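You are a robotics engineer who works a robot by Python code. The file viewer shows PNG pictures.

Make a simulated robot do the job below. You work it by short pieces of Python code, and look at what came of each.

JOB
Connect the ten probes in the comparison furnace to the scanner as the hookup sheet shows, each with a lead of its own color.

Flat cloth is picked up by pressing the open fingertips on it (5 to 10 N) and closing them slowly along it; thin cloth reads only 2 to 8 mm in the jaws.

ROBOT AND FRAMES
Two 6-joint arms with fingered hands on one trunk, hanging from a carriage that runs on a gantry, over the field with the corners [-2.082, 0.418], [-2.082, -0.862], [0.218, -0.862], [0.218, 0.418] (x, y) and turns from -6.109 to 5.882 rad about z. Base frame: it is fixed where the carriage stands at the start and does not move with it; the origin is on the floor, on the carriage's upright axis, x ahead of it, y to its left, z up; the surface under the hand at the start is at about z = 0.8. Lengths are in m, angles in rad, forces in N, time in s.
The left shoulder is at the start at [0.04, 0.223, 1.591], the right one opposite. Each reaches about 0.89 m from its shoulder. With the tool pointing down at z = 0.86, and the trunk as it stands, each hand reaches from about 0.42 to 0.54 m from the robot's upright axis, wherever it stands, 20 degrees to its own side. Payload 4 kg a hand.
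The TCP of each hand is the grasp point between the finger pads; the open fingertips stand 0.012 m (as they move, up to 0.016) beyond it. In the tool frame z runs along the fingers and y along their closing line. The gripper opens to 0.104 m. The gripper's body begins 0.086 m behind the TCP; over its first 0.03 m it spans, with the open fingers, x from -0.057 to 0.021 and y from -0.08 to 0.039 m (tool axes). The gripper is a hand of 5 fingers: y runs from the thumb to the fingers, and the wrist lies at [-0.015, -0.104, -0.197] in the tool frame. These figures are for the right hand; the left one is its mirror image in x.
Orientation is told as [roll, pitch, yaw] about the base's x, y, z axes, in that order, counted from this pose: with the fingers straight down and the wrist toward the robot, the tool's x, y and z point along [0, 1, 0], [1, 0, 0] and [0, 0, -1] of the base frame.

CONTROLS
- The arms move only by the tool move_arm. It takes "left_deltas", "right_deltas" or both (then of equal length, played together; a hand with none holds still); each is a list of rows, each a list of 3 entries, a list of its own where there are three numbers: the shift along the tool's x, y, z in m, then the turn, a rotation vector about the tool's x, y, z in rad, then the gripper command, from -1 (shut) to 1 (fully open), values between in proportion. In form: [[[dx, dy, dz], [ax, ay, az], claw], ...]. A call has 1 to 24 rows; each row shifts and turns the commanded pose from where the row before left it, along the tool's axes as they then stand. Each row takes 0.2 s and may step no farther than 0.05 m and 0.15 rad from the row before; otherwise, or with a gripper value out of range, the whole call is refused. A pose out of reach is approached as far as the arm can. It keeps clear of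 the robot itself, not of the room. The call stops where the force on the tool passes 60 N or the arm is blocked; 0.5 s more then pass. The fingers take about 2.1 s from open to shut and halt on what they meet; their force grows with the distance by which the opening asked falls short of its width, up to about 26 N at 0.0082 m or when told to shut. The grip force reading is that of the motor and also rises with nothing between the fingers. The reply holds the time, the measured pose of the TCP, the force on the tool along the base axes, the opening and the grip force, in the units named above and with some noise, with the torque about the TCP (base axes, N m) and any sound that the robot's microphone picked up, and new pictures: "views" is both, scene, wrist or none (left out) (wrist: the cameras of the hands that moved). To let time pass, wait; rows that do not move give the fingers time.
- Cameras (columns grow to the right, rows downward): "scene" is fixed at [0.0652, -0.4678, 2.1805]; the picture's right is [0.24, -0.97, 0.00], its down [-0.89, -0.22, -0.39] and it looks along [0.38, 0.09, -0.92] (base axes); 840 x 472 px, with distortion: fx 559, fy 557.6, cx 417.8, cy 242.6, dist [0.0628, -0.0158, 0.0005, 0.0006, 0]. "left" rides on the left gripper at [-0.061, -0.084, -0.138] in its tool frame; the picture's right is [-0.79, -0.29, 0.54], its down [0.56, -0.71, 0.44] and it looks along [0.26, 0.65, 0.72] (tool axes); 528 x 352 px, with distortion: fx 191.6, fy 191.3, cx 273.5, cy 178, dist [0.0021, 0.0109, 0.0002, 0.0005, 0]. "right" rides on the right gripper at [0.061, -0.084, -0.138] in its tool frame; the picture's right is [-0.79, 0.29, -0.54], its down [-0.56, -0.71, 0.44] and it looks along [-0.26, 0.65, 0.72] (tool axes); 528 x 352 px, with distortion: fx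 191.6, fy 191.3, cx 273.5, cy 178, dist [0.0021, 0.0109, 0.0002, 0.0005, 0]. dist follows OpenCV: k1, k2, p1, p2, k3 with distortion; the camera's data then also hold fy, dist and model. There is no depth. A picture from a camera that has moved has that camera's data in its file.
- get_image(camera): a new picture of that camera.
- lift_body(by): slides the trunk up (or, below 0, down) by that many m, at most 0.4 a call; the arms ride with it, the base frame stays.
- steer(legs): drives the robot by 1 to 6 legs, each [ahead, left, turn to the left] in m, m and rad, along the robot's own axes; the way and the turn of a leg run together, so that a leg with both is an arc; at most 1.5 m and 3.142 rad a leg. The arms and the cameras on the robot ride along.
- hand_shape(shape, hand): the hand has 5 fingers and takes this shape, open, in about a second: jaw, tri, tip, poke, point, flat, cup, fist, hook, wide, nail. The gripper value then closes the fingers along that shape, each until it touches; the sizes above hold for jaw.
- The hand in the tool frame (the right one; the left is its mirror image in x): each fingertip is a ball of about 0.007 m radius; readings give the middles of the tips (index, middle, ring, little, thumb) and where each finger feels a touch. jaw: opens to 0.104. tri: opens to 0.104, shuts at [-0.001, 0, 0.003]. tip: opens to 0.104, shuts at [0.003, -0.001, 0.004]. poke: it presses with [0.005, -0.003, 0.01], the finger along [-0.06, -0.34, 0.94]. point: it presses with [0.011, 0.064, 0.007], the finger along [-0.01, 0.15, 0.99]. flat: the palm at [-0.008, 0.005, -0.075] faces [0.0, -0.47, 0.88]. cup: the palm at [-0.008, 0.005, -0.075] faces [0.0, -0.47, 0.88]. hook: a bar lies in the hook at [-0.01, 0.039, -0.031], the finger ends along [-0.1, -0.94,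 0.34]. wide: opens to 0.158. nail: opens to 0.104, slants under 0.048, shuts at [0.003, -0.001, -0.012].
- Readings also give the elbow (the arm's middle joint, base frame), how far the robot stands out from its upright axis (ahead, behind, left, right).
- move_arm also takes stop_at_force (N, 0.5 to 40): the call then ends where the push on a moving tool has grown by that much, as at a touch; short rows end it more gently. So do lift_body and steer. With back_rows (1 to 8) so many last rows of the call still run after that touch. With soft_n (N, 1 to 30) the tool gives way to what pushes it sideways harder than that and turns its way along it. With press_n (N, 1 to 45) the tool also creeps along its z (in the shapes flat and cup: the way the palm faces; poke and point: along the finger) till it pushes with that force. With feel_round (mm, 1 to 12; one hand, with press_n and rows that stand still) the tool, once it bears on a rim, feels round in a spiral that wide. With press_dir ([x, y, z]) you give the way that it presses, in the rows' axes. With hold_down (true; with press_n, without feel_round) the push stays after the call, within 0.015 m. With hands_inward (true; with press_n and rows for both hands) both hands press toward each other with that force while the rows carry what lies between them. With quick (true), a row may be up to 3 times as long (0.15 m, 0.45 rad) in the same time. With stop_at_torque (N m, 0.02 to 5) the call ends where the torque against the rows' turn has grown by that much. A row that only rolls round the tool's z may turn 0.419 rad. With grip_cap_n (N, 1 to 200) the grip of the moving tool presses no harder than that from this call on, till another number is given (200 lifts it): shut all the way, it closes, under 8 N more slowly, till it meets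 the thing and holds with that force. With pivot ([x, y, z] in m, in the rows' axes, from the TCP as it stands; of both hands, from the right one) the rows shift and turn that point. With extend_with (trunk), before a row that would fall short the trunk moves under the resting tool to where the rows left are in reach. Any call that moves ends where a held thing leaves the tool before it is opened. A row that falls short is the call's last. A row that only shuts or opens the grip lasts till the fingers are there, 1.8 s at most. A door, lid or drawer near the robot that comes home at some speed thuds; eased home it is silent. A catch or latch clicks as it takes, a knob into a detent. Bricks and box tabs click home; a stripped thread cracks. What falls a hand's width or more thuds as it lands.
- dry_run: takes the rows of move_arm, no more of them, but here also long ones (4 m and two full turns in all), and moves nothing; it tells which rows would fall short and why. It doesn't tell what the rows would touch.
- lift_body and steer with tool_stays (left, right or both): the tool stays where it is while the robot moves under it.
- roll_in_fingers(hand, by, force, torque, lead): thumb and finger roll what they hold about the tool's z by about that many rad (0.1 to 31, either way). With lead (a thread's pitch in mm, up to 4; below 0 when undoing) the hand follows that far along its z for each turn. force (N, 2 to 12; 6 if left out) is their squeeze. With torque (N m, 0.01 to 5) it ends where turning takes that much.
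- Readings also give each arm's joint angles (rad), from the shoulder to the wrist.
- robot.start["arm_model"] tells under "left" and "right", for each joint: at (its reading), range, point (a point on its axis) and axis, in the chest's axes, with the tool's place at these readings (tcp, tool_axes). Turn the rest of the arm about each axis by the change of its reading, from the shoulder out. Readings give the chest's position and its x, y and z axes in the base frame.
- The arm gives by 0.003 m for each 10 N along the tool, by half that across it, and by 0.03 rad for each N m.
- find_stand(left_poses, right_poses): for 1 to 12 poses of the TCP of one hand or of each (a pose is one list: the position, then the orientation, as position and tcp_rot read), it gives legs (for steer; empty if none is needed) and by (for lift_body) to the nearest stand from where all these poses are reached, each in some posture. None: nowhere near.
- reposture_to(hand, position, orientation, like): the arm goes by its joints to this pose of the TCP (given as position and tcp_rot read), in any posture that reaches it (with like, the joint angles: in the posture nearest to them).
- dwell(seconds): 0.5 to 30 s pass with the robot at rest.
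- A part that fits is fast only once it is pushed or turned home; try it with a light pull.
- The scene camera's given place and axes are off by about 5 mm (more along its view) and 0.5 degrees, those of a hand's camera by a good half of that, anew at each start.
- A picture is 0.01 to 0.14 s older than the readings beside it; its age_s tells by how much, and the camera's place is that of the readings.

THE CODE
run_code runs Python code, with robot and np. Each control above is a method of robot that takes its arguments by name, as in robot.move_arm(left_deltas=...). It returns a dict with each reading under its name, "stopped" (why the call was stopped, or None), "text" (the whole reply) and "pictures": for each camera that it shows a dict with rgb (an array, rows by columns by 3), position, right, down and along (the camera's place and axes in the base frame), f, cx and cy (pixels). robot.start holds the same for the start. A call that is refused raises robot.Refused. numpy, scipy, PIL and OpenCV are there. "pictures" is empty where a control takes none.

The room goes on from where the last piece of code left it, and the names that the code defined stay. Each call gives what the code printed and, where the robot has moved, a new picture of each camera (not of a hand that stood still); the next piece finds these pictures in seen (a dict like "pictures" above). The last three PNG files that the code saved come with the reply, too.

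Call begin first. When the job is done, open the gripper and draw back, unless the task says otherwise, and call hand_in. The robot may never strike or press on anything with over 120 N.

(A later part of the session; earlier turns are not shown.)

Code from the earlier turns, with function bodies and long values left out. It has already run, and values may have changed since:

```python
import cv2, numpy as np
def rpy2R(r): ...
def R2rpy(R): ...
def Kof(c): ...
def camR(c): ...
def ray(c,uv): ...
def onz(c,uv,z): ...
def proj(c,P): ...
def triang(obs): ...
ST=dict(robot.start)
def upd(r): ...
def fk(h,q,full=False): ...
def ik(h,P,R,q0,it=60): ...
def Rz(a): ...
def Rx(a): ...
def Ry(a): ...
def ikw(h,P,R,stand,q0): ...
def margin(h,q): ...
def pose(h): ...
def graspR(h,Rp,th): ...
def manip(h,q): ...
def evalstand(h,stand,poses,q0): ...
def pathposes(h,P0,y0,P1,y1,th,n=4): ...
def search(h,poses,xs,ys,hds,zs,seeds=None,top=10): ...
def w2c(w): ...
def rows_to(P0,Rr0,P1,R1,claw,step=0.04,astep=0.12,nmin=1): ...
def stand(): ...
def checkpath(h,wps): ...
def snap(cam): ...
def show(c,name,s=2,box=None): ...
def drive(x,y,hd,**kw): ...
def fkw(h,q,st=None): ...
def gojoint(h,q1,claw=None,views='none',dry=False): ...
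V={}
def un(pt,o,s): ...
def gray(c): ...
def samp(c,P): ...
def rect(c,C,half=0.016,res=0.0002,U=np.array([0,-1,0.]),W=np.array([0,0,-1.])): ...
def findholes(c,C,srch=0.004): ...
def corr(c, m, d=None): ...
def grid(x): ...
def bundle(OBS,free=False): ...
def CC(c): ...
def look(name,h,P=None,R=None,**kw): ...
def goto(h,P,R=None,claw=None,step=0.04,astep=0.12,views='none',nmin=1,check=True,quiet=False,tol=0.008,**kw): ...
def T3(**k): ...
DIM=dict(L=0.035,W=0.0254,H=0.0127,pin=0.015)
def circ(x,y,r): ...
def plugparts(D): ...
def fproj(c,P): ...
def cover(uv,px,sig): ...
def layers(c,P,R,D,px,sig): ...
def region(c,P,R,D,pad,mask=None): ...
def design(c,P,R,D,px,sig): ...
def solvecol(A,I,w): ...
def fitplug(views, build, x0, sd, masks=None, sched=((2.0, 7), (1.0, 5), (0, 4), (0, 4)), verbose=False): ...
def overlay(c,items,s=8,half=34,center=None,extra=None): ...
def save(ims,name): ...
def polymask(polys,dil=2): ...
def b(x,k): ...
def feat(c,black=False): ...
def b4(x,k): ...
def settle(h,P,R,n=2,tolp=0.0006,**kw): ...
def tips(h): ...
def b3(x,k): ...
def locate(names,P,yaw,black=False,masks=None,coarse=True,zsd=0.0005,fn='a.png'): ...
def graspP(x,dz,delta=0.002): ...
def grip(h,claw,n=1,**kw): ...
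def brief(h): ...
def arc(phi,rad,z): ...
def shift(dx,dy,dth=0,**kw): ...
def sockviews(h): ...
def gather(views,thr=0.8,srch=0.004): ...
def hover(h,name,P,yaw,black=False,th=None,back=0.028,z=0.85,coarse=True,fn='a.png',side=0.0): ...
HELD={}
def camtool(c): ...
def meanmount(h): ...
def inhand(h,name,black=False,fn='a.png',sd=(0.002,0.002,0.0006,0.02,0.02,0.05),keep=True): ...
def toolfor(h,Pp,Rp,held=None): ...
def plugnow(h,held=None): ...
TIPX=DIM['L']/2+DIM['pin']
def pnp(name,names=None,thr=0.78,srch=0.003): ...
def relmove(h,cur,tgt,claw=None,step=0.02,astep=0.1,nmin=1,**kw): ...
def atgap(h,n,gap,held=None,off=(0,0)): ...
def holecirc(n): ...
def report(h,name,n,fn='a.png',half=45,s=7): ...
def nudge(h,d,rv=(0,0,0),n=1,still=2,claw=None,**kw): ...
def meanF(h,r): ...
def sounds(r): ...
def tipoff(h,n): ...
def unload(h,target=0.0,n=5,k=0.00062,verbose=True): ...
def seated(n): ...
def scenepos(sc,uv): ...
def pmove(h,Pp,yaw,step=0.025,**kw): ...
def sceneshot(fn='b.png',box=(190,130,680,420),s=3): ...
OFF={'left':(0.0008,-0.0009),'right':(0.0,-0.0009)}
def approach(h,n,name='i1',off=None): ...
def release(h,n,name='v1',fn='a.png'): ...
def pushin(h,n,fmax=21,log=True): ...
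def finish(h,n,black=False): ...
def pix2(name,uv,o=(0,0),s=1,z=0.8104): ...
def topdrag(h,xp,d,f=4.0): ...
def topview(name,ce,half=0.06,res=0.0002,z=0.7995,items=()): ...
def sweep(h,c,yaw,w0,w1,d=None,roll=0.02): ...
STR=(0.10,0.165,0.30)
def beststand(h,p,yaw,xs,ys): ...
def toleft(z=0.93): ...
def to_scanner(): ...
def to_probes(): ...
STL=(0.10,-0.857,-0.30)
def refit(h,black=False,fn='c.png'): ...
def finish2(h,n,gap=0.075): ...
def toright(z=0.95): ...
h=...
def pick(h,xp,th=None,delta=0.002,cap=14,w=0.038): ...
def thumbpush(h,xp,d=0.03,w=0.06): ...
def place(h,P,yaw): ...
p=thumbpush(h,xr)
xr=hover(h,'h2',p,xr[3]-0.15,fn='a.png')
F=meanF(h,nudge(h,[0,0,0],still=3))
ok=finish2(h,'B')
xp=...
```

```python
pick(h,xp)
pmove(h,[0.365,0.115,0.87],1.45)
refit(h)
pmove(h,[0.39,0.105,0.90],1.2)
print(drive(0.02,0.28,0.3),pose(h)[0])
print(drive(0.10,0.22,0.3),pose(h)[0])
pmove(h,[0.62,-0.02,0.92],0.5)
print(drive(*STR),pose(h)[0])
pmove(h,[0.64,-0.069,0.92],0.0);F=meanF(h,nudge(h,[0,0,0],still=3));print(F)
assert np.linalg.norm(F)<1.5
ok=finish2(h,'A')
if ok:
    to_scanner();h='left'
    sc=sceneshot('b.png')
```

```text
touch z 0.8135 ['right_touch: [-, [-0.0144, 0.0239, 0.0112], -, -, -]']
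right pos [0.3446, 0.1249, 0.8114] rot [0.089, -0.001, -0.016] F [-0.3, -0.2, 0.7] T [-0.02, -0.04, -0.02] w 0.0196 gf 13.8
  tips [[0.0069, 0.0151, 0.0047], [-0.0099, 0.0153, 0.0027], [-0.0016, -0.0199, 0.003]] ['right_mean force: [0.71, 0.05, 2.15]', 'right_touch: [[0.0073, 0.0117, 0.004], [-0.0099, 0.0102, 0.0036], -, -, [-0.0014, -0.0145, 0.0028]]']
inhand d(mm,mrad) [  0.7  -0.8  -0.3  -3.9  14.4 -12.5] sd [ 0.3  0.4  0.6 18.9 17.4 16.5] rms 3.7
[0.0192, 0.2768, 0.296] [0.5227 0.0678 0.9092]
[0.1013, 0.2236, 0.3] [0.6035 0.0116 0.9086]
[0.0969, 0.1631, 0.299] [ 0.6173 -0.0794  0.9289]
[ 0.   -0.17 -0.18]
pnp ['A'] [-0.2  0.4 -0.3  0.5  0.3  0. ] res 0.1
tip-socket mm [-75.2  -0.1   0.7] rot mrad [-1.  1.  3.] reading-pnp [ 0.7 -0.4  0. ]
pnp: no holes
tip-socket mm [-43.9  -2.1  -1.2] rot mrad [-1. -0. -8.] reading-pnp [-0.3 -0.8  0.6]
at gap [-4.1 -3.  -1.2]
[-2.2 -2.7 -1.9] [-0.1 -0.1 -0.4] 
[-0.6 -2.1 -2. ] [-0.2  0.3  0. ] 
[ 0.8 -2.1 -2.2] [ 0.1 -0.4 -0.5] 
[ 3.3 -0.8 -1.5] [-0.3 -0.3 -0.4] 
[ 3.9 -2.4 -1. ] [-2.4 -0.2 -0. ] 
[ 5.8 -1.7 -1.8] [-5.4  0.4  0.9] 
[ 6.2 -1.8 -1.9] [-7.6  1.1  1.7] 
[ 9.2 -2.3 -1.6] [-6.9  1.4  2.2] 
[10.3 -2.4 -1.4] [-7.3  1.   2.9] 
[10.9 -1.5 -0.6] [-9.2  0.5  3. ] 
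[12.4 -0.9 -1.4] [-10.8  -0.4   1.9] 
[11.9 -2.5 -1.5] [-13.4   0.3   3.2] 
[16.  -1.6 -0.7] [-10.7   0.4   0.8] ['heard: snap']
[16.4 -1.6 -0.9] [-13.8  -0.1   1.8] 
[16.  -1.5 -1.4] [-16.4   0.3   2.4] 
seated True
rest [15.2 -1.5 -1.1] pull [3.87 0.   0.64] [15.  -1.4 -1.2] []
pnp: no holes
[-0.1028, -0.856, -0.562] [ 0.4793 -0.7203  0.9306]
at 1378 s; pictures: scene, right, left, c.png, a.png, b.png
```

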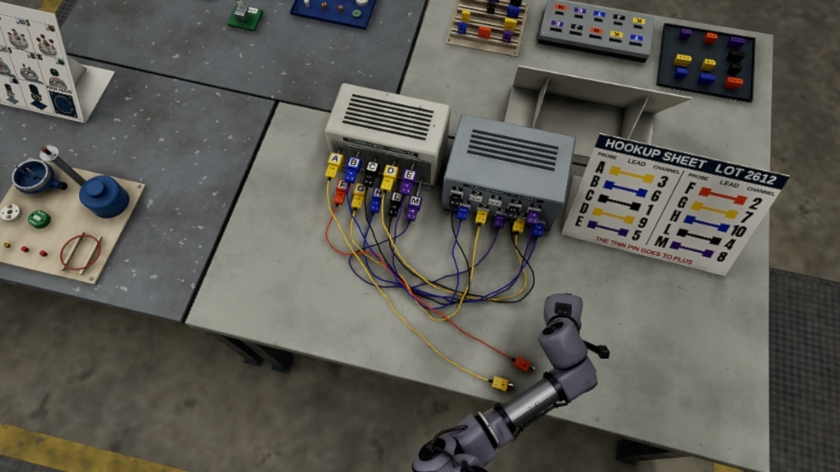

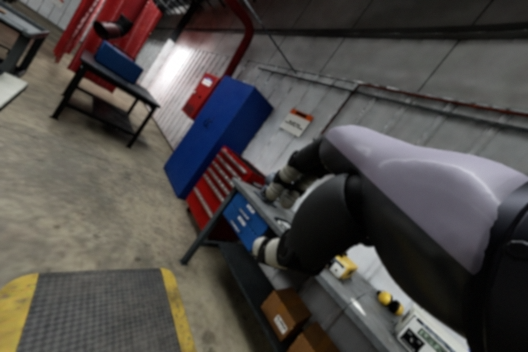

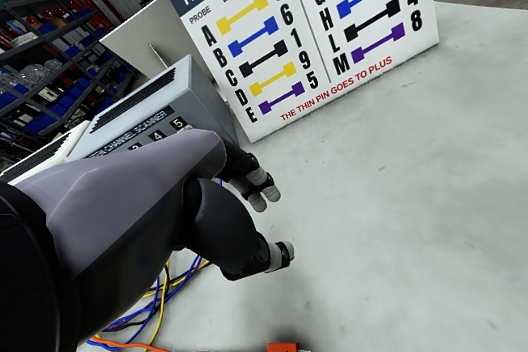

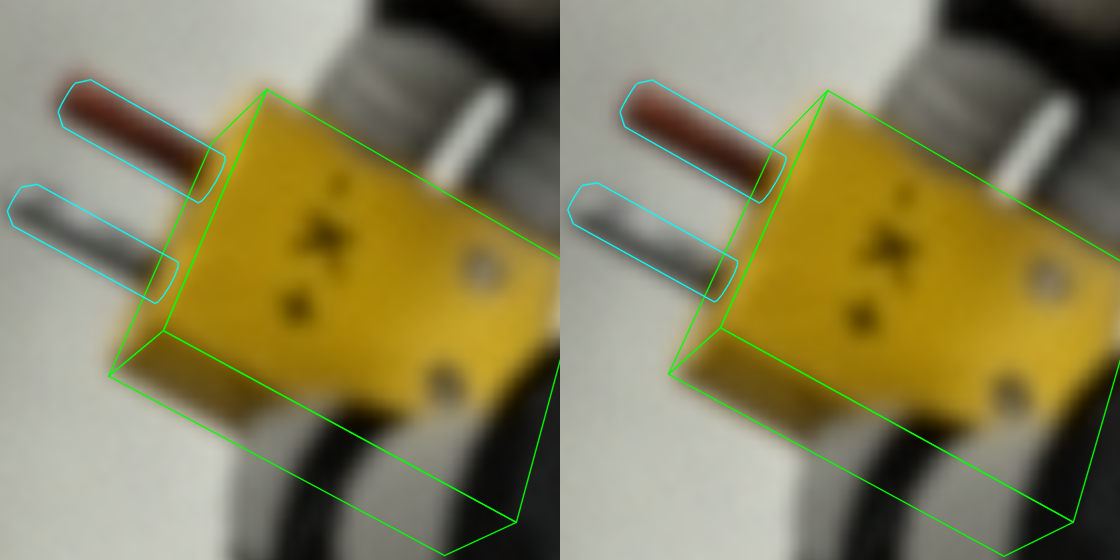

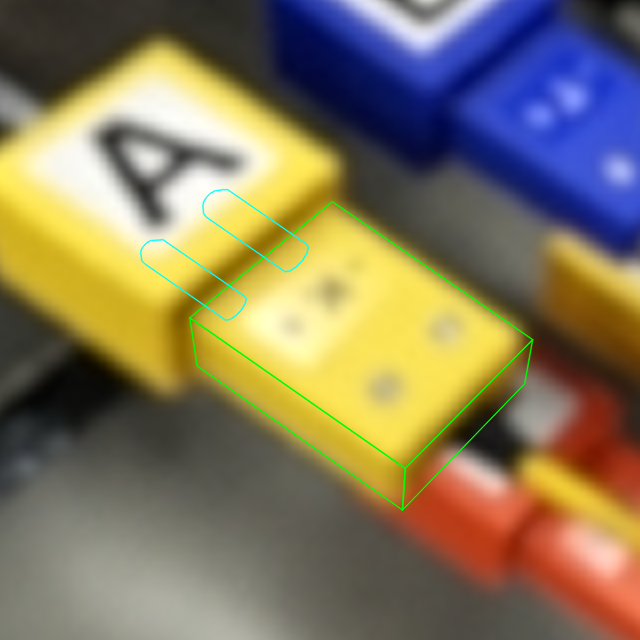

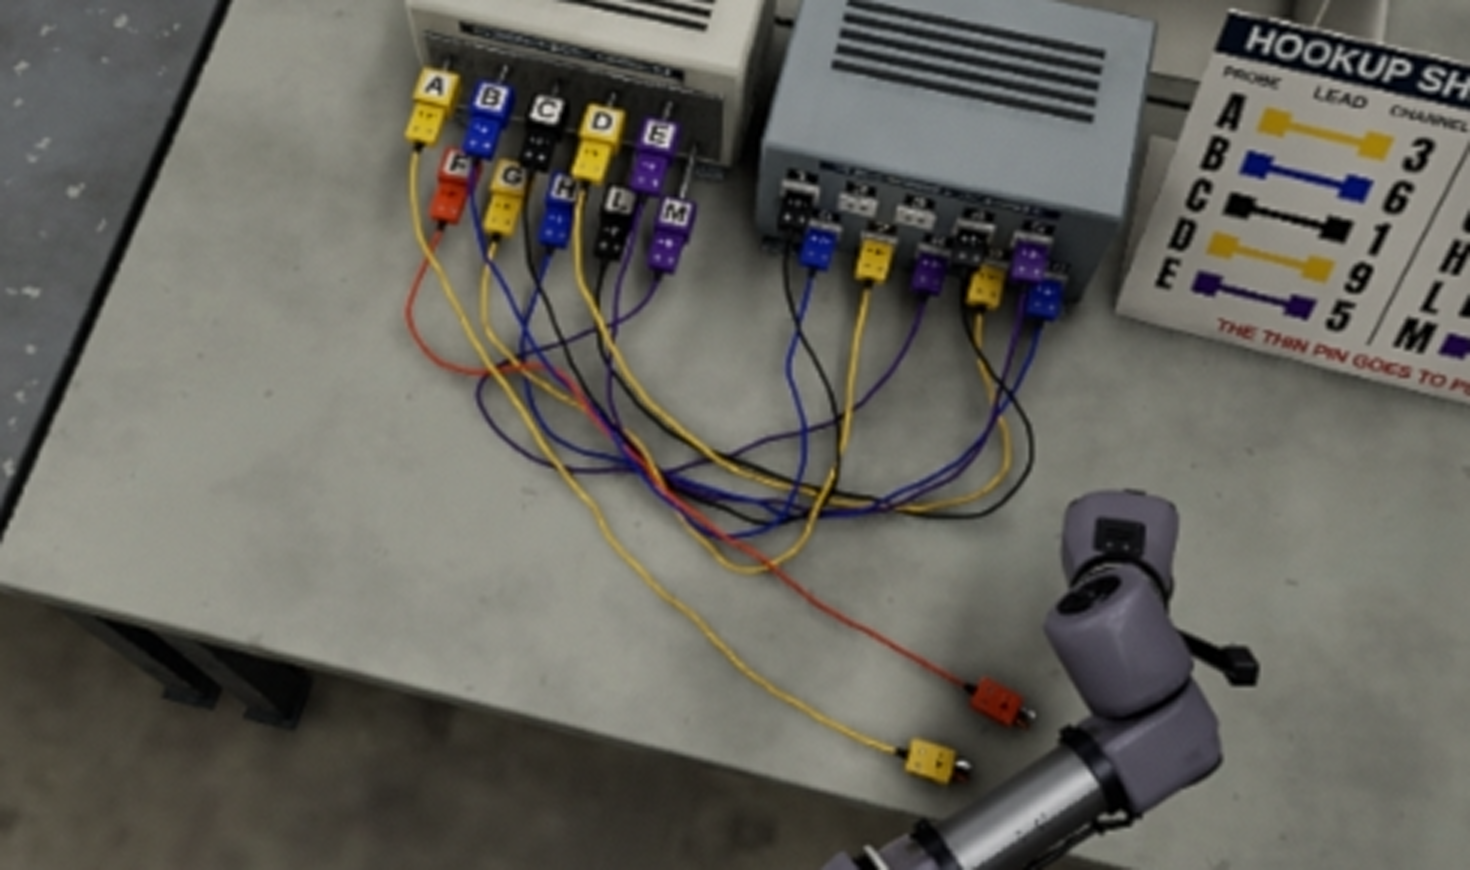

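```python
p=scenepos(sc,(522,364));print(p)
r=upd(robot.lift_body(by=0.05));goto(h,[0.46,-0.70,0.93])
print(drive(-0.13,-0.857,-0.3,tool_stays='left'),pose(h)[0],ST['left_joint angles'])
xp=hover(h,'h2',p,-1.9,fn='a.png')
pick(h,xp)
pmove(h,[0.40,-0.63,0.87],-1.6)
refit(h)
pmove(h,[0.40,-0.54,0.93],-0.8)
print(drive(*STL),pose(h)[0])
pmove(h,[0.64,-0.45,0.925],0);F=meanF(h,nudge(h,[0,0,0],still=3));print(F)
sceneshot('b.png');brief(h)
```

```text
[ 0.3916 -0.6469]
[-0.1278, -0.858, -0.295] [ 0.4584 -0.6987  0.9311] [0.059, 0.155, 0.0, 1.655, 0.082, -1.056, 0.407]
plug [ 0.3903 -0.6479  0.8049 -1.836 ] rms 7.6
touch z 0.8134 []
left pos [0.3917, -0.6459, 0.8122] rot [-0.122, 0.001, -0.268] F [1.1, -1.4, 1.8] T [0.04, -0.03, -0.02] w 0.0224 gf 13.5
  tips [[-0.0071, 0.0172, 0.0041], [0.0097, 0.0178, 0.0024], [0.0002, -0.0176, 0.0025]] ['left_mean force: [0.41, -0.21, 2.21]', 'left_touch: [[-0.0072, 0.0135, 0.0029], [0.0105, 0.0129, 0.0045], -, -, [0.0, -0.0128, 0.0025]]']
inhand d(mm,mrad) [ 0.9  1.7 -0.1 -6.9  7.5 22.4] sd [ 0.2  0.3  0.5 17.9 14.5  9.3] rms 4.6
[0.102, -0.8592, -0.303] [ 0.626  -0.5383  0.9371]
[ 0.25 -0.08 -0.31]
left pos [0.6366, -0.4515, 0.9332] rot [-0.133, -0.009, 1.541] F [0.8, 1.3, -0.8] T [-0.01, -0.01, -0.04] w 0.0219 gf 14.7
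  tips [[-0.0071, 0.0172, 0.0041], [0.0096, 0.0167, 0.0032], [0.0002, -0.0176, 0.0025]] ['left_mean force: [0.25, -0.08, -0.31]', 'left_touch: [[-0.0064, 0.0121, 0.0036], [0.0101, 0.0121, 0.0019], -, -, [0.0002, -0.0133, 0.0032]]']
at 1408 s; pictures: scene, right, left, a.png, c.png, b.png
```

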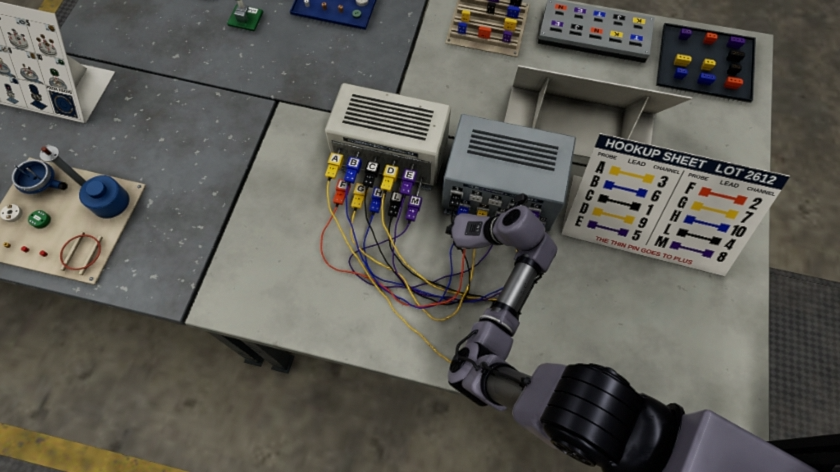

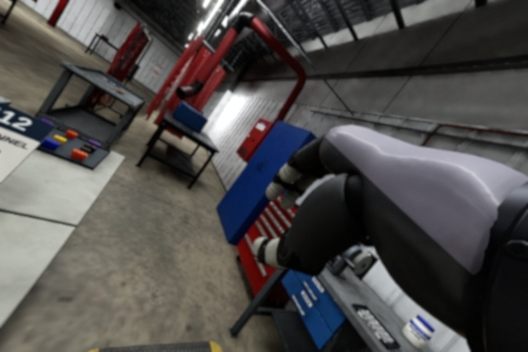

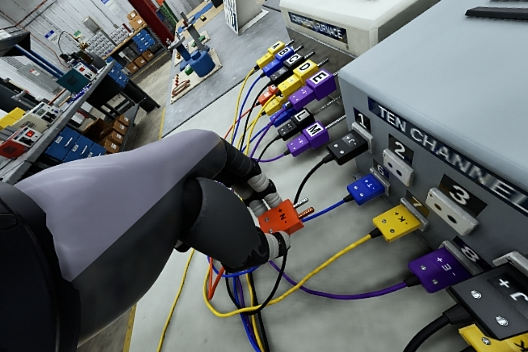

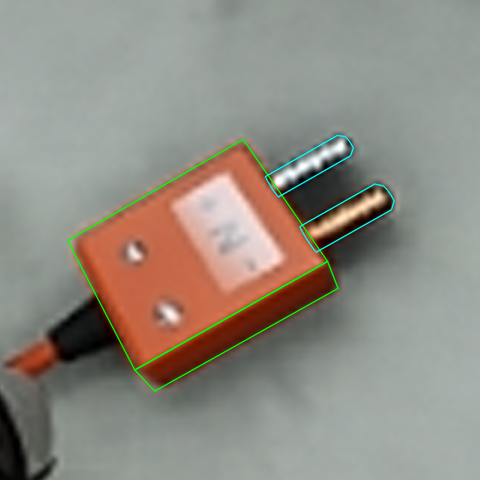

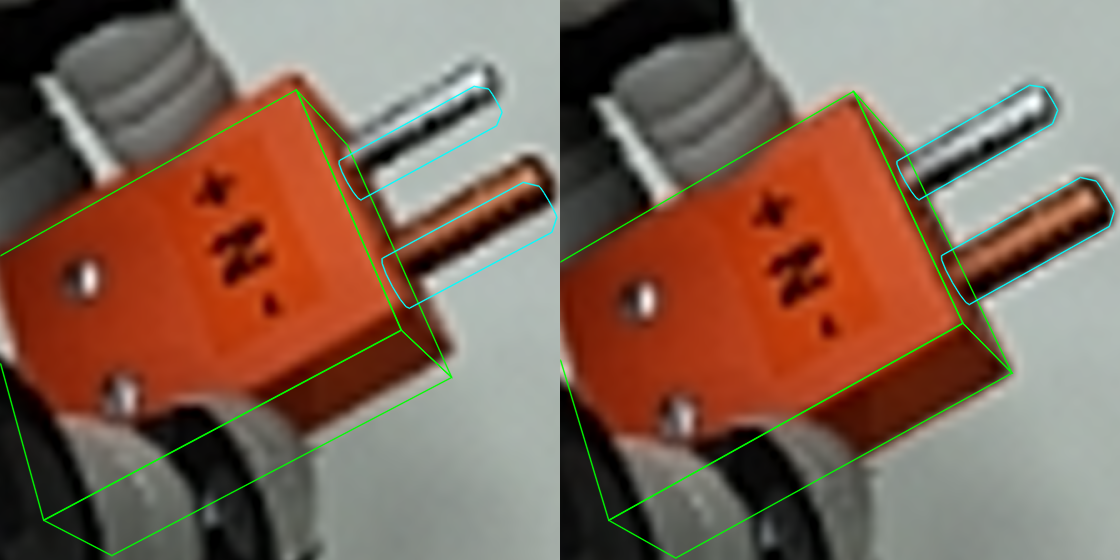

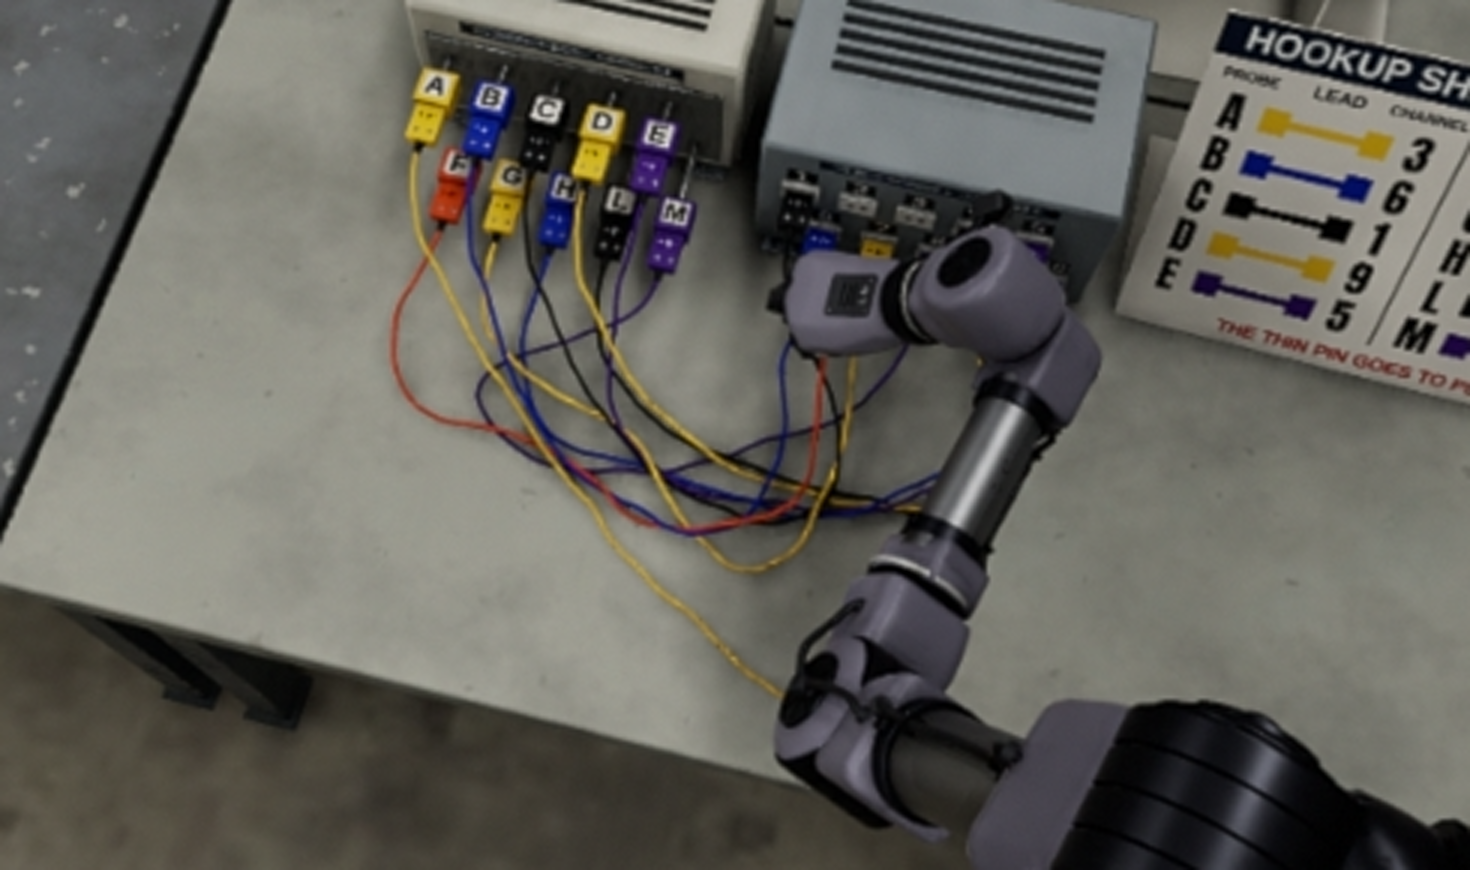

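```python
ok=finish2(h,'2')
if ok:
    toright()
    print(drive(-0.18,-0.80,-0.3))
    p=scenepos(sc,(500,383.7));print(p)
    xp=hover(h,'h2',p,-1.6,fn='b.png')
```

```text
pnp ['2', '3'] [ 0.1 -0.3 -0.3 -0.3  0.  -0.4] res 0.09
tip-socket mm [-74.9   0.2  -0.7] rot mrad [1. 6. 4.] reading-pnp [0.2 0.3 0.3]
pnp ['2', '3'] [-0.3  0.2  0.2  0.4  0.2 -0.1] res 0.12
tip-socket mm [-45.2   1.3   0.5] rot mrad [-4. -3.  3.] reading-pnp [ 0.7 -0.2 -0.2]
at gap [-4.1 -0.7 -2.5]
[-2.5  0.5 -3.1] [-0.   0.4 -0.6] 
[-1.2  0.2 -1.1] [0.  0.4 0.1] 
[ 1.5  1.3 -2.9] [-1.3  0.5  0.1] 
[ 3.8  0.5 -2.9] [-1.   1.2  0. ] 
[ 4.9  1.2 -3.1] [-2.6  0.5  0.8] 
[ 4.7  2.7 -2.6] [-5.   0.1  1.8] 
[ 6.6  1.5 -2.7] [-6.2 -0.8  1.9] 
[ 8.1  1.3 -2.7] [-8.4 -2.3  3.1] 
[ 8.1  1.4 -2.6] [-10.4  -1.5   3.1] 
[ 8.9  1.4 -2.4] [-14.9  -1.7   4.6] 
[12.1  2.1 -0.9] [-10.    0.4   1. ] 
[14.8 -0.1 -1.8] [-9.6 -0.1  1.1] ['heard: snap']
[15.1  0.1 -1.9] [-11.7  -0.9   1.8] 
[15.6  0.8 -1.7] [-14.9  -1.    2.4] 
seated True
rest [14.4  0.5 -0.8] pull [ 2.6   1.04 -0.09] [14.3  0.4 -0.6] []
pnp ['3'] [ 0.4  0.5  0.2  0.6 -0.6  0.1] res 0.06
[-0.1832, -0.7999, -0.3]
[ 0.3325 -0.6035]
plug [ 0.3319 -0.6054  0.8044 -1.6141] rms 5.1
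at 1450 s; pictures: scene, right, left, a.png, b.png
```

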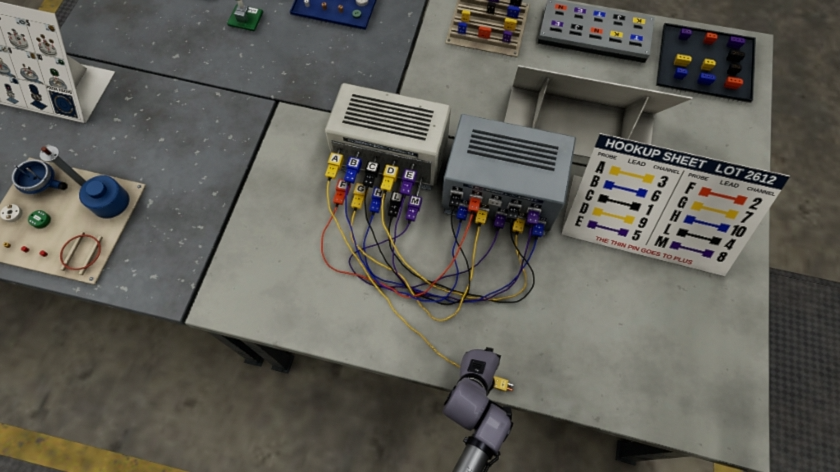

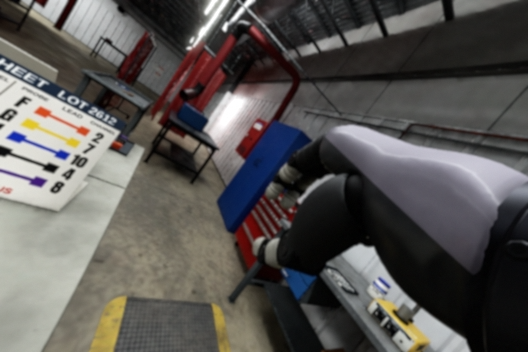

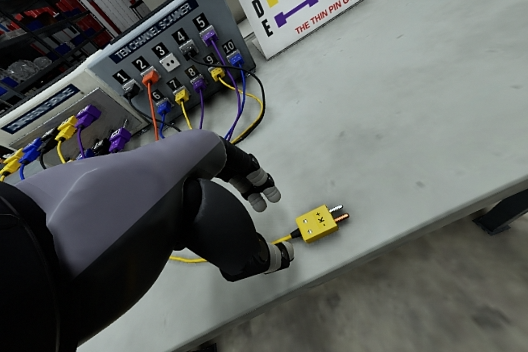

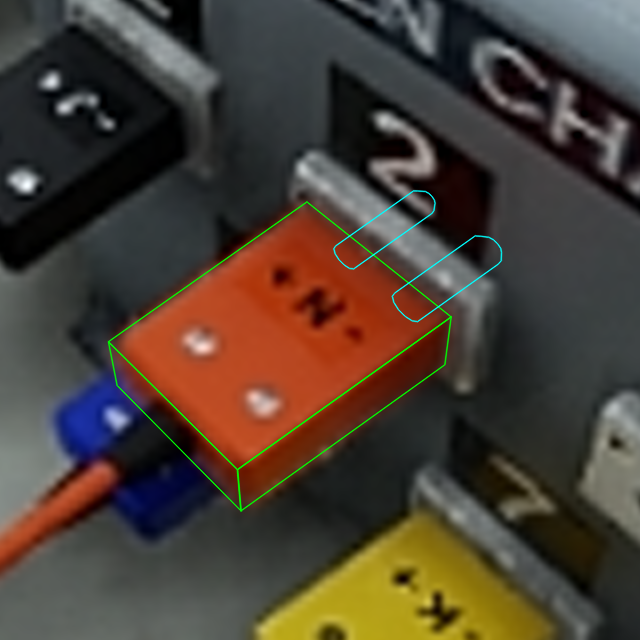

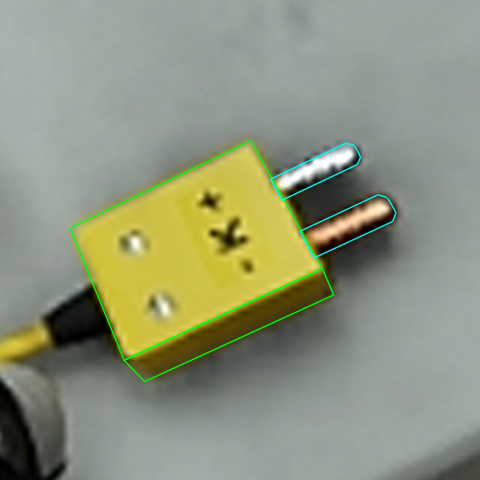

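```python
OFF['left']=(0.0009,-0.001)
pick(h,xp)
pmove(h,[0.35,-0.59,0.87],-1.5)
refit(h)
pmove(h,[0.35,-0.50,0.93],-0.8)
print(drive(*STL),pose(h)[0])
pmove(h,[0.64,-0.50,0.925],0);F=meanF(h,nudge(h,[0,0,0],still=3));print(F)
assert np.linalg.norm(F)<1.5
ok=finish2(h,'3')
```

```text
touch z 0.8132 ['left_touch: [-, [0.0137, 0.0243, 0.0123], -, -, -]']
left pos [0.3335, -0.6029, 0.8129] rot [-0.123, 0.002, -0.041] F [0.1, -0.2, 1.5] T [-0.01, -0.03, -0.02] w 0.0216 gf 14.3
  tips [[-0.0066, 0.0147, 0.004], [0.01, 0.0164, 0.0028], [-0.0006, -0.0197, 0.0028]] ['left_mean force: [0.39, -0.02, 2.22]', 'left_touch: [[-0.0064, 0.0096, 0.0032], [0.0107, 0.0111, 0.0038], -, -, [0.0001, -0.0151, 0.001]]']
inhand d(mm,mrad) [ -0.1  -0.   -0.1  -0.9  13.9 -53.6] sd [ 0.2  0.3  0.5 18.  16.1 10.9] rms 4.4
[0.1052, -0.861, -0.297] [ 0.6354 -0.5527  0.9388]
[ 0.03 -0.03 -0.34]
pnp ['3'] [ 0.3 -0.   0.1  0.  -0.3 -0.2] res 0.02
tip-socket mm [-73.1   0.8  -0.6] rot mrad [-0.  3. -4.] reading-pnp [-0.5 -0.4 -0.1]
pnp: no holes
tip-socket mm [-46.1   1.7  -0.1] rot mrad [1. 4. 3.] reading-pnp [ 0.5 -0.1  0. ]
at gap [-3.7  1.8 -3.6]
[-2.8  0.4 -1.6] [-0.1 -0.1 -0.3] 
[-0.6  0.  -1. ] [-0.8  0.2 -0.3] 
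[-0.9  0.9 -1.1] [-3.8 -0.2  0. ] 
[ 0.2  1.3 -3. ] [-6.2  0.1  0.2] 
feel [-0.9 -1.1 -5.6] [-5.03  0.32 -0.18] ['the left tool went since the first touch: [0.0008, -0.0028, -0.0019]']
[ 0.6  1.  -5.5] [-6.8  1.2 -0.9] 
feel [ 5.1  0.4 -8.7] [-5.01  0.23 -0.75] ['the left tool went since the first touch: [0.0061, -0.0004, -0.005]']
[ 7.5 -1.  -9.1] [-7.2  0.3 -1.3] 
[  8.3  -1.3 -10.1] [-8.6  0.6 -2.2] 
[15.4 -1.6 -9.7] [-4.7  0.  -0.6] 
[16.2 -2.4 -9.4] [-3.7  0.1 -0.3] 
[17.6 -1.6 -8.5] [-3.1 -0.2  0. ] 
[19.7 -1.  -9.2] [-1.4 -0.1 -0.2] 
[23.  -0.3 -8.2] [-1.9 -0.2  0.2] 
seated False
at 1522 s; pictures: scene, right, left, c.png
```

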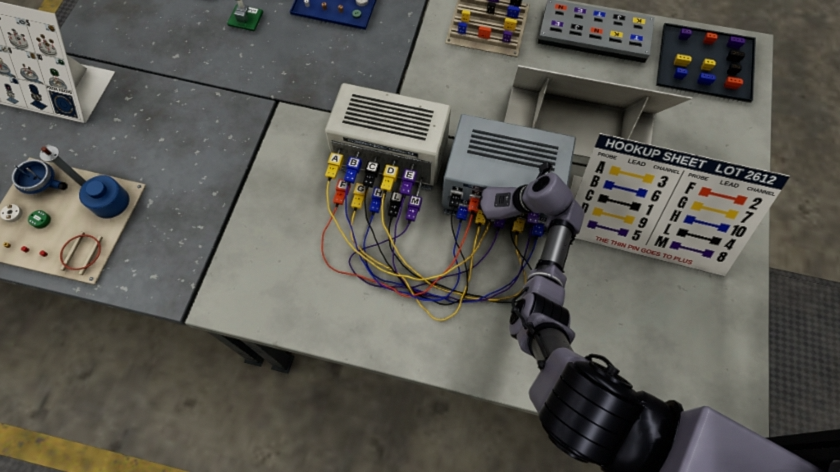

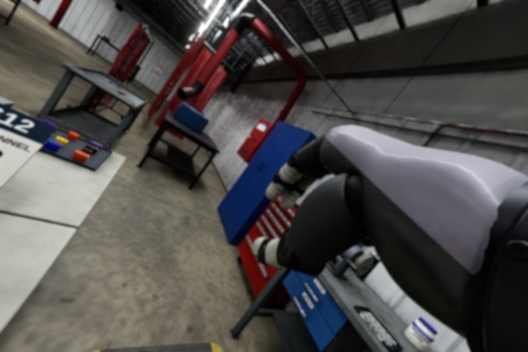

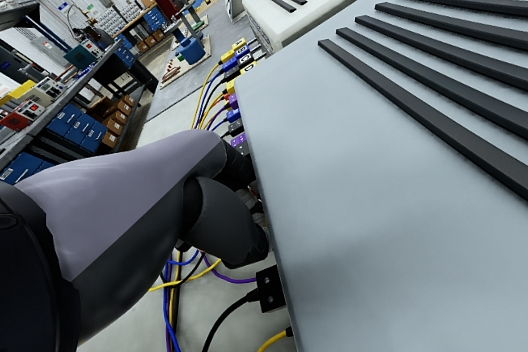

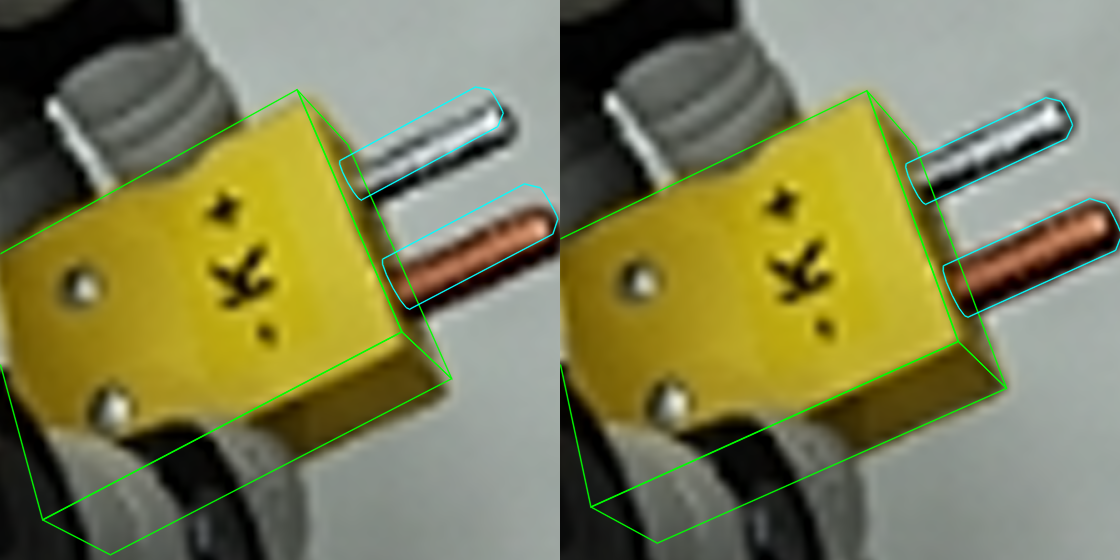

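```python
brief(h)
r=nudge(h,[-0.02,0,0],n=8,still=2,stop_at_force=4);print(sounds(r));brief(h)
r=nudge(h,[-0.04,0,0.01],n=8,still=2,stop_at_force=4);print(sounds(r));brief(h)
look('f1',h);show(V['f1'],'a.png',7,(220,130,400,300))
```

```text
left pos [0.7415, -0.4987, 0.904] rot [-0.154, 0.005, 1.636] F [-2.0, 0.3, -0.3] T [0.02, -0.01, 0.04] w 0.0075 gf 22.1
  tips [[-0.0072, 0.0165, 0.0049], [0.0099, -0.0023, -0.0016], [0.0, -0.014, 0.0036]] ['left_mean force: [-1.91, -0.22, 0.15]', 'left_touch: [[-0.0061, 0.0116, 0.005], -, -, -, [-0.0001, -0.0118, 0.003]]']
[]
left pos [0.7213, -0.4997, 0.9035] rot [-0.155, 0.005, 1.635] F [-0.4, 0.7, 1.1] T [0.03, -0.01, 0.02] w 0.0075 gf 21.9
  tips [[-0.0072, 0.0165, 0.0049], [0.0099, -0.0023, -0.0016], [0.0007, -0.0141, 0.0032]] ['left_mean force: [-0.17, 0.33, 0.1]', 'left_touch: [[-0.0061, 0.0119, 0.0051], [0.0047, -0.0042, 0.0046], -, -, [-0.0002, -0.0135, 0.0035]]']
[]
left pos [0.6829, -0.4977, 0.9147] rot [-0.155, 0.005, 1.635] F [-1.5, -0.9, -0.2] T [0.0, -0.02, 0.0] w 0.0075 gf 22.2
  tips [[-0.0072, 0.0165, 0.0049], [0.01, -0.0006, -0.0019], [0.0007, -0.0141, 0.0032]] ['left_mean force: [-0.05, -0.03, -0.14]', 'left_touch: [[-0.0058, 0.0118, 0.0053], [0.0051, -0.0048, 0.0045], -, -, [0.0008, -0.0125, 0.0032]]']
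at 1528 s; pictures: scene, left, a.png
```

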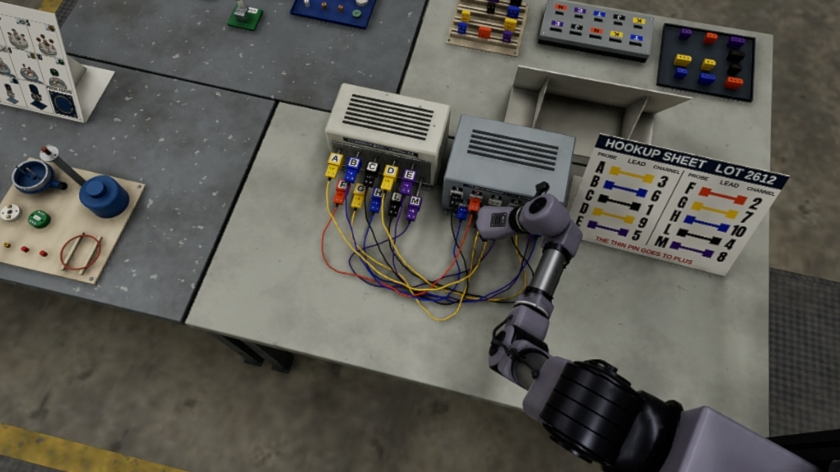

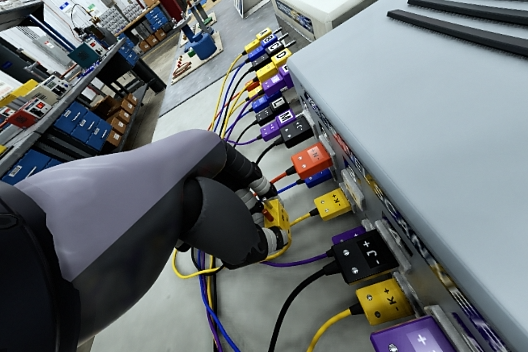

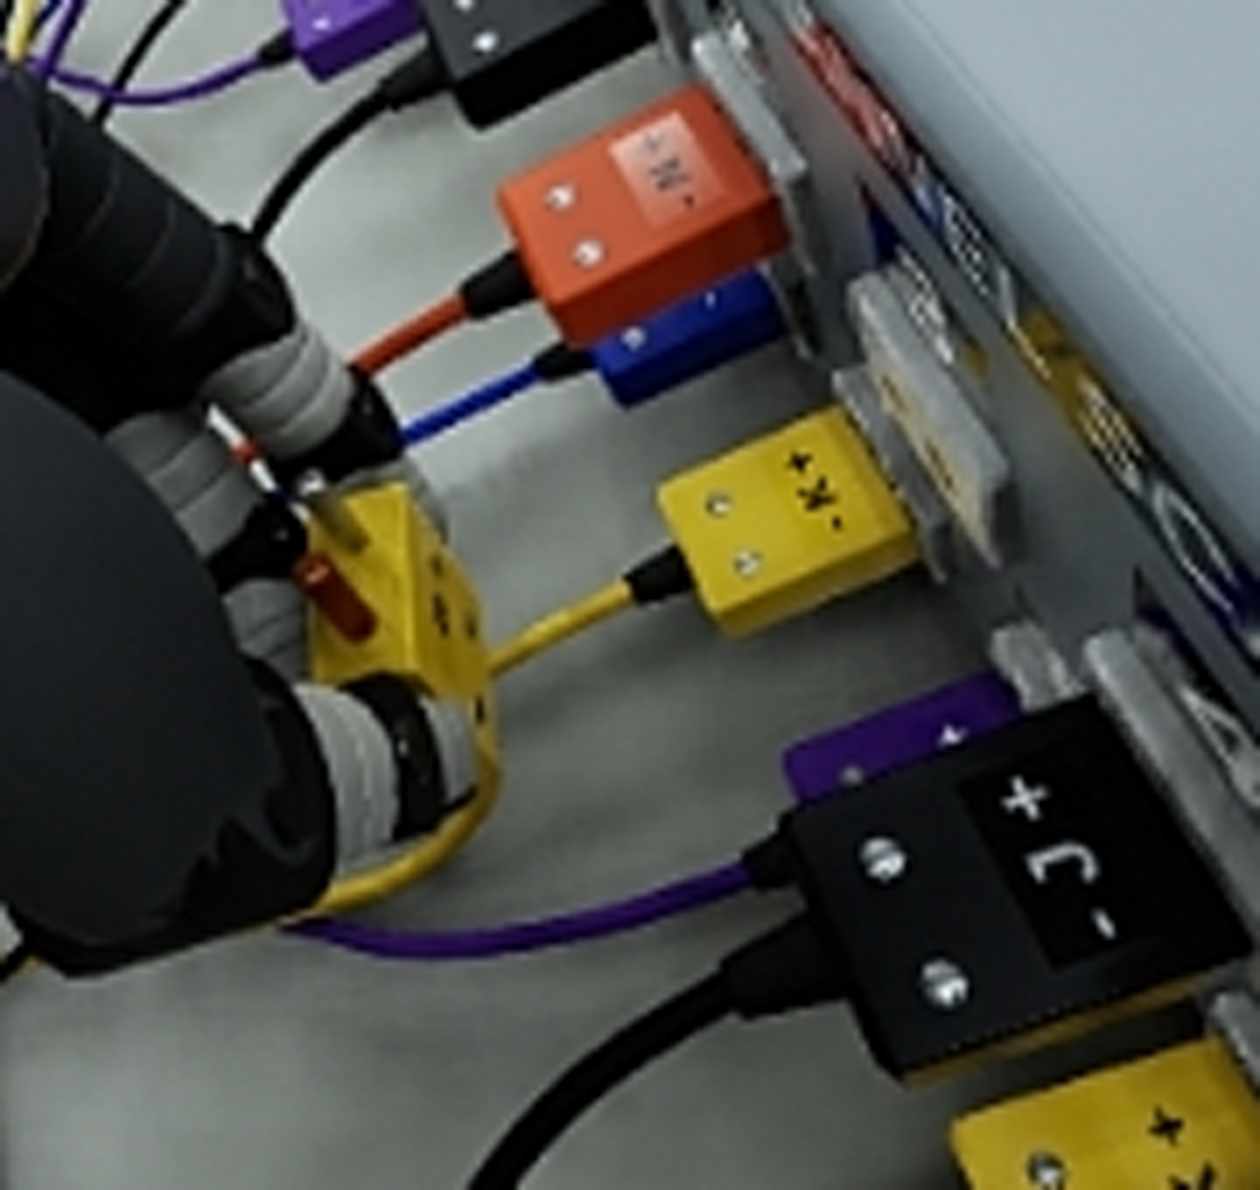

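```python
grip(h,-1,1,grip_cap_n=16)
goto(h,[0.62,-0.50,0.95],step=0.02)
goto(h,[0.61,-0.56,0.95],graspR(h,Rz(-1.3),np.radians(5)),step=0.025)
print(drive(-0.11,-0.857,-0.3),pose(h)[0]);brief(h)
for yaw in [-1.3,-1.6,-1.8]:
  for t in [-35,-45,-55]:
    print(yaw,t,checkpath(h,[(np.array([0.40,-0.57,0.88]),graspR(h,Rz(yaw),np.radians(t))),(np.array([0.39,-0.59,0.82]),graspR(h,Rz(yaw),np.radians(t)))]))
look('f2',h);show(V['f2'],'a.png',7,(220,150,350,290))
```

```text
[-0.1182, -0.855, -0.302] [ 0.39   -0.558   0.9483]
left pos [0.39, -0.558, 0.9483] rot [-0.087, 0.001, 0.264] F [0.2, 0.9, -0.2] T [0.0, -0.03, 0.02] w 0.0088 gf 16.8
  tips [[-0.0073, 0.0136, 0.0053], [0.0101, 0.0014, -0.0003], [0.0016, -0.0161, 0.0037]] ['left_touch: [[-0.006, 0.0102, 0.005], -, -, -, [0.0008, -0.0141, 0.0026]]']
-1.3 -35 (array([0.404, 0.101, 0.   ]), array([ 0.0348,  0.0021,  0.    ,  1.1127, -0.9644, -1.0427,  0.8346]))
-1.3 -45 (array([0.376, 0.093, 0.   ]), array([ 0.1065, -0.0257,  0.    ,  0.942 , -1.1415, -1.1127,  0.8848]))
-1.3 -55 (array([0.358, 0.076, 0.   ]), array([ 0.1964, -0.0429,  0.    ,  0.7234, -1.3007, -1.1928,  0.9552]))
-1.6 -35 (array([0.437, 0.087, 0.   ]), array([-0.0834,  0.0358,  0.    ,  1.2386, -0.9286, -0.8119,  0.625 ]))
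-1.6 -45 (array([0.406, 0.087, 0.   ]), array([-0.0408,  0.0041,  0.    ,  1.1058, -1.1803, -0.8652,  0.7312]))
-1.6 -55 (array([0.386, 0.086, 0.   ]), array([ 0.0144, -0.0158,  0.    ,  0.9456, -1.4046, -0.9453,  0.8362]))
-1.8 -35 (array([0.472, 0.072, 0.   ]), array([-0.1489,  0.0701,  0.    ,  1.3036, -0.8528, -0.6573,  0.46  ]))
-1.8 -45 (array([0.442, 0.072, 0.   ]), array([-0.1236,  0.041 ,  0.    ,  1.185 , -1.1776, -0.688 ,  0.6395]))
-1.8 -55 (array([0.425, 0.078, 0.   ]), array([-0.0857,  0.0232,  0.    ,  1.0495, -1.4617, -0.7627,  0.7989]))
at 1536 s; pictures: scene, right, left, a.png
```

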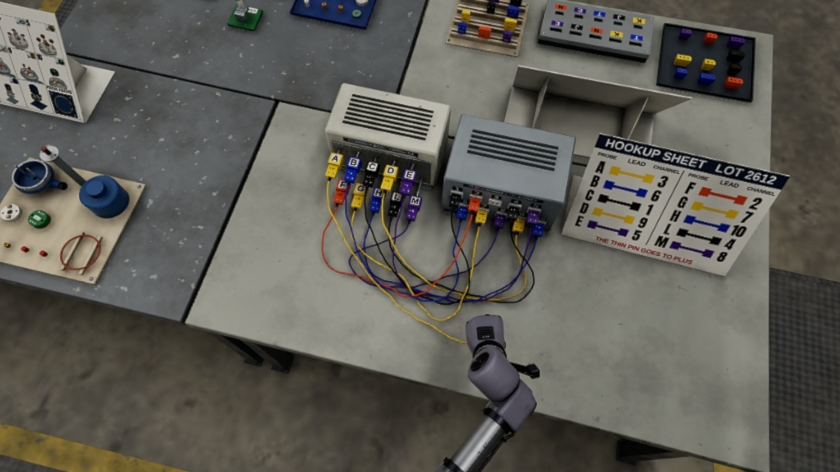

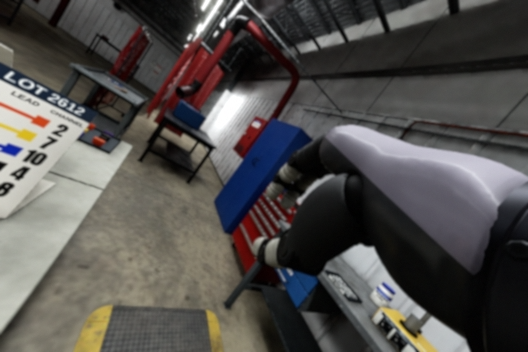

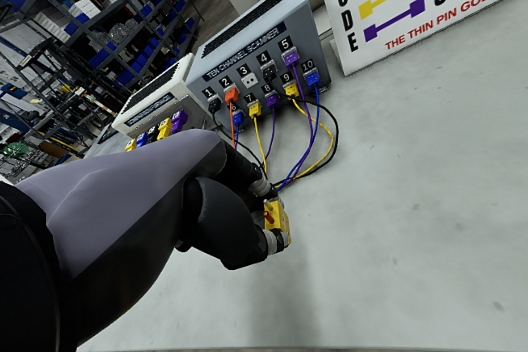

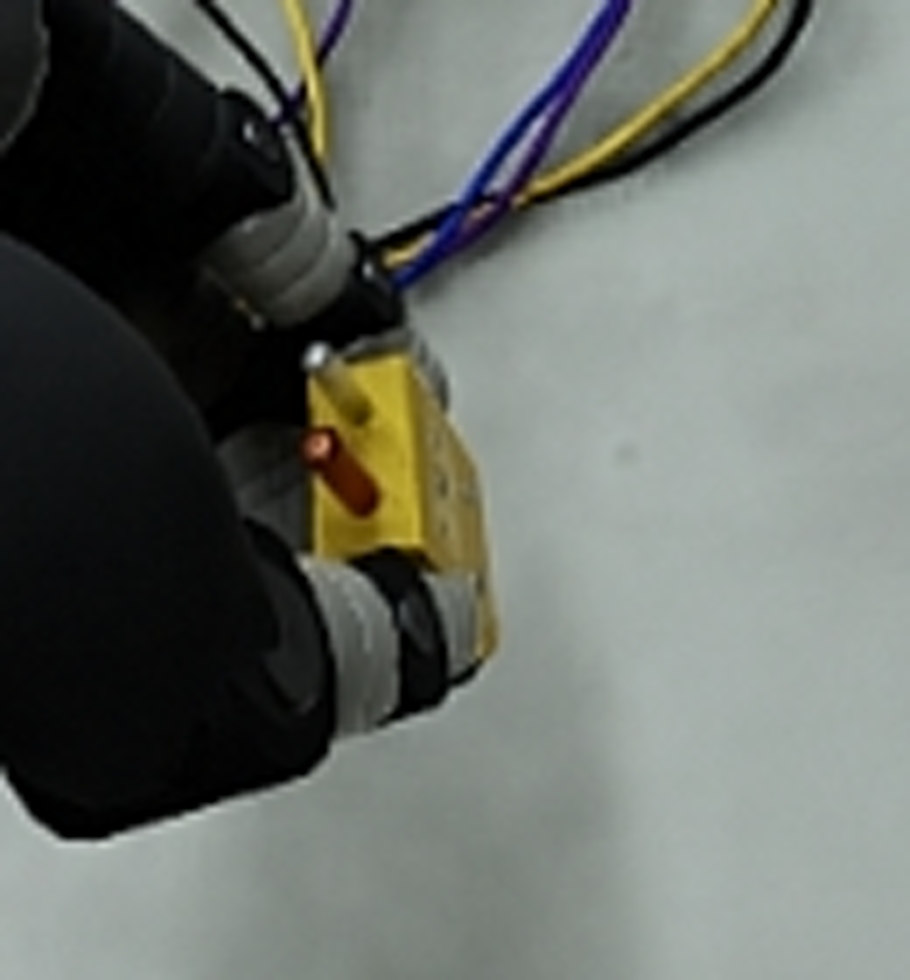

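```python
h='left'
c=look('t0',h); show(c,'a.png',2)
print(pose(h), ST['robot x, y, heading'], ST[h+'_grip_width'])
sceneshot('b.png')
print(DIM,TIPX,OFF,HELD['left'])
```

```text
(array([ 0.3895, -0.5582,  0.9482]), array([[-0.26  ,  0.9654,  0.0217],
       [ 0.9617,  0.2609, -0.0841],
       [-0.0869, -0.001 , -0.9962]])) [-0.1186, -0.855, -0.302] 0.0088
{'L': 0.035, 'W': 0.0254, 'H': 0.0127, 'pin': 0.015} 0.0325 {'left': (0.0009, -0.001), 'right': (-0.0014, -0.0013)} (array([-0.0013, -0.0015,  0.009 ]), array([[-0.9891, -0.0555, -0.1365],
       [-0.0558,  0.9984, -0.0015],
       [ 0.1364,  0.0062, -0.9906]]))
at 1536 s; pictures: scene, a.png, b.png
```

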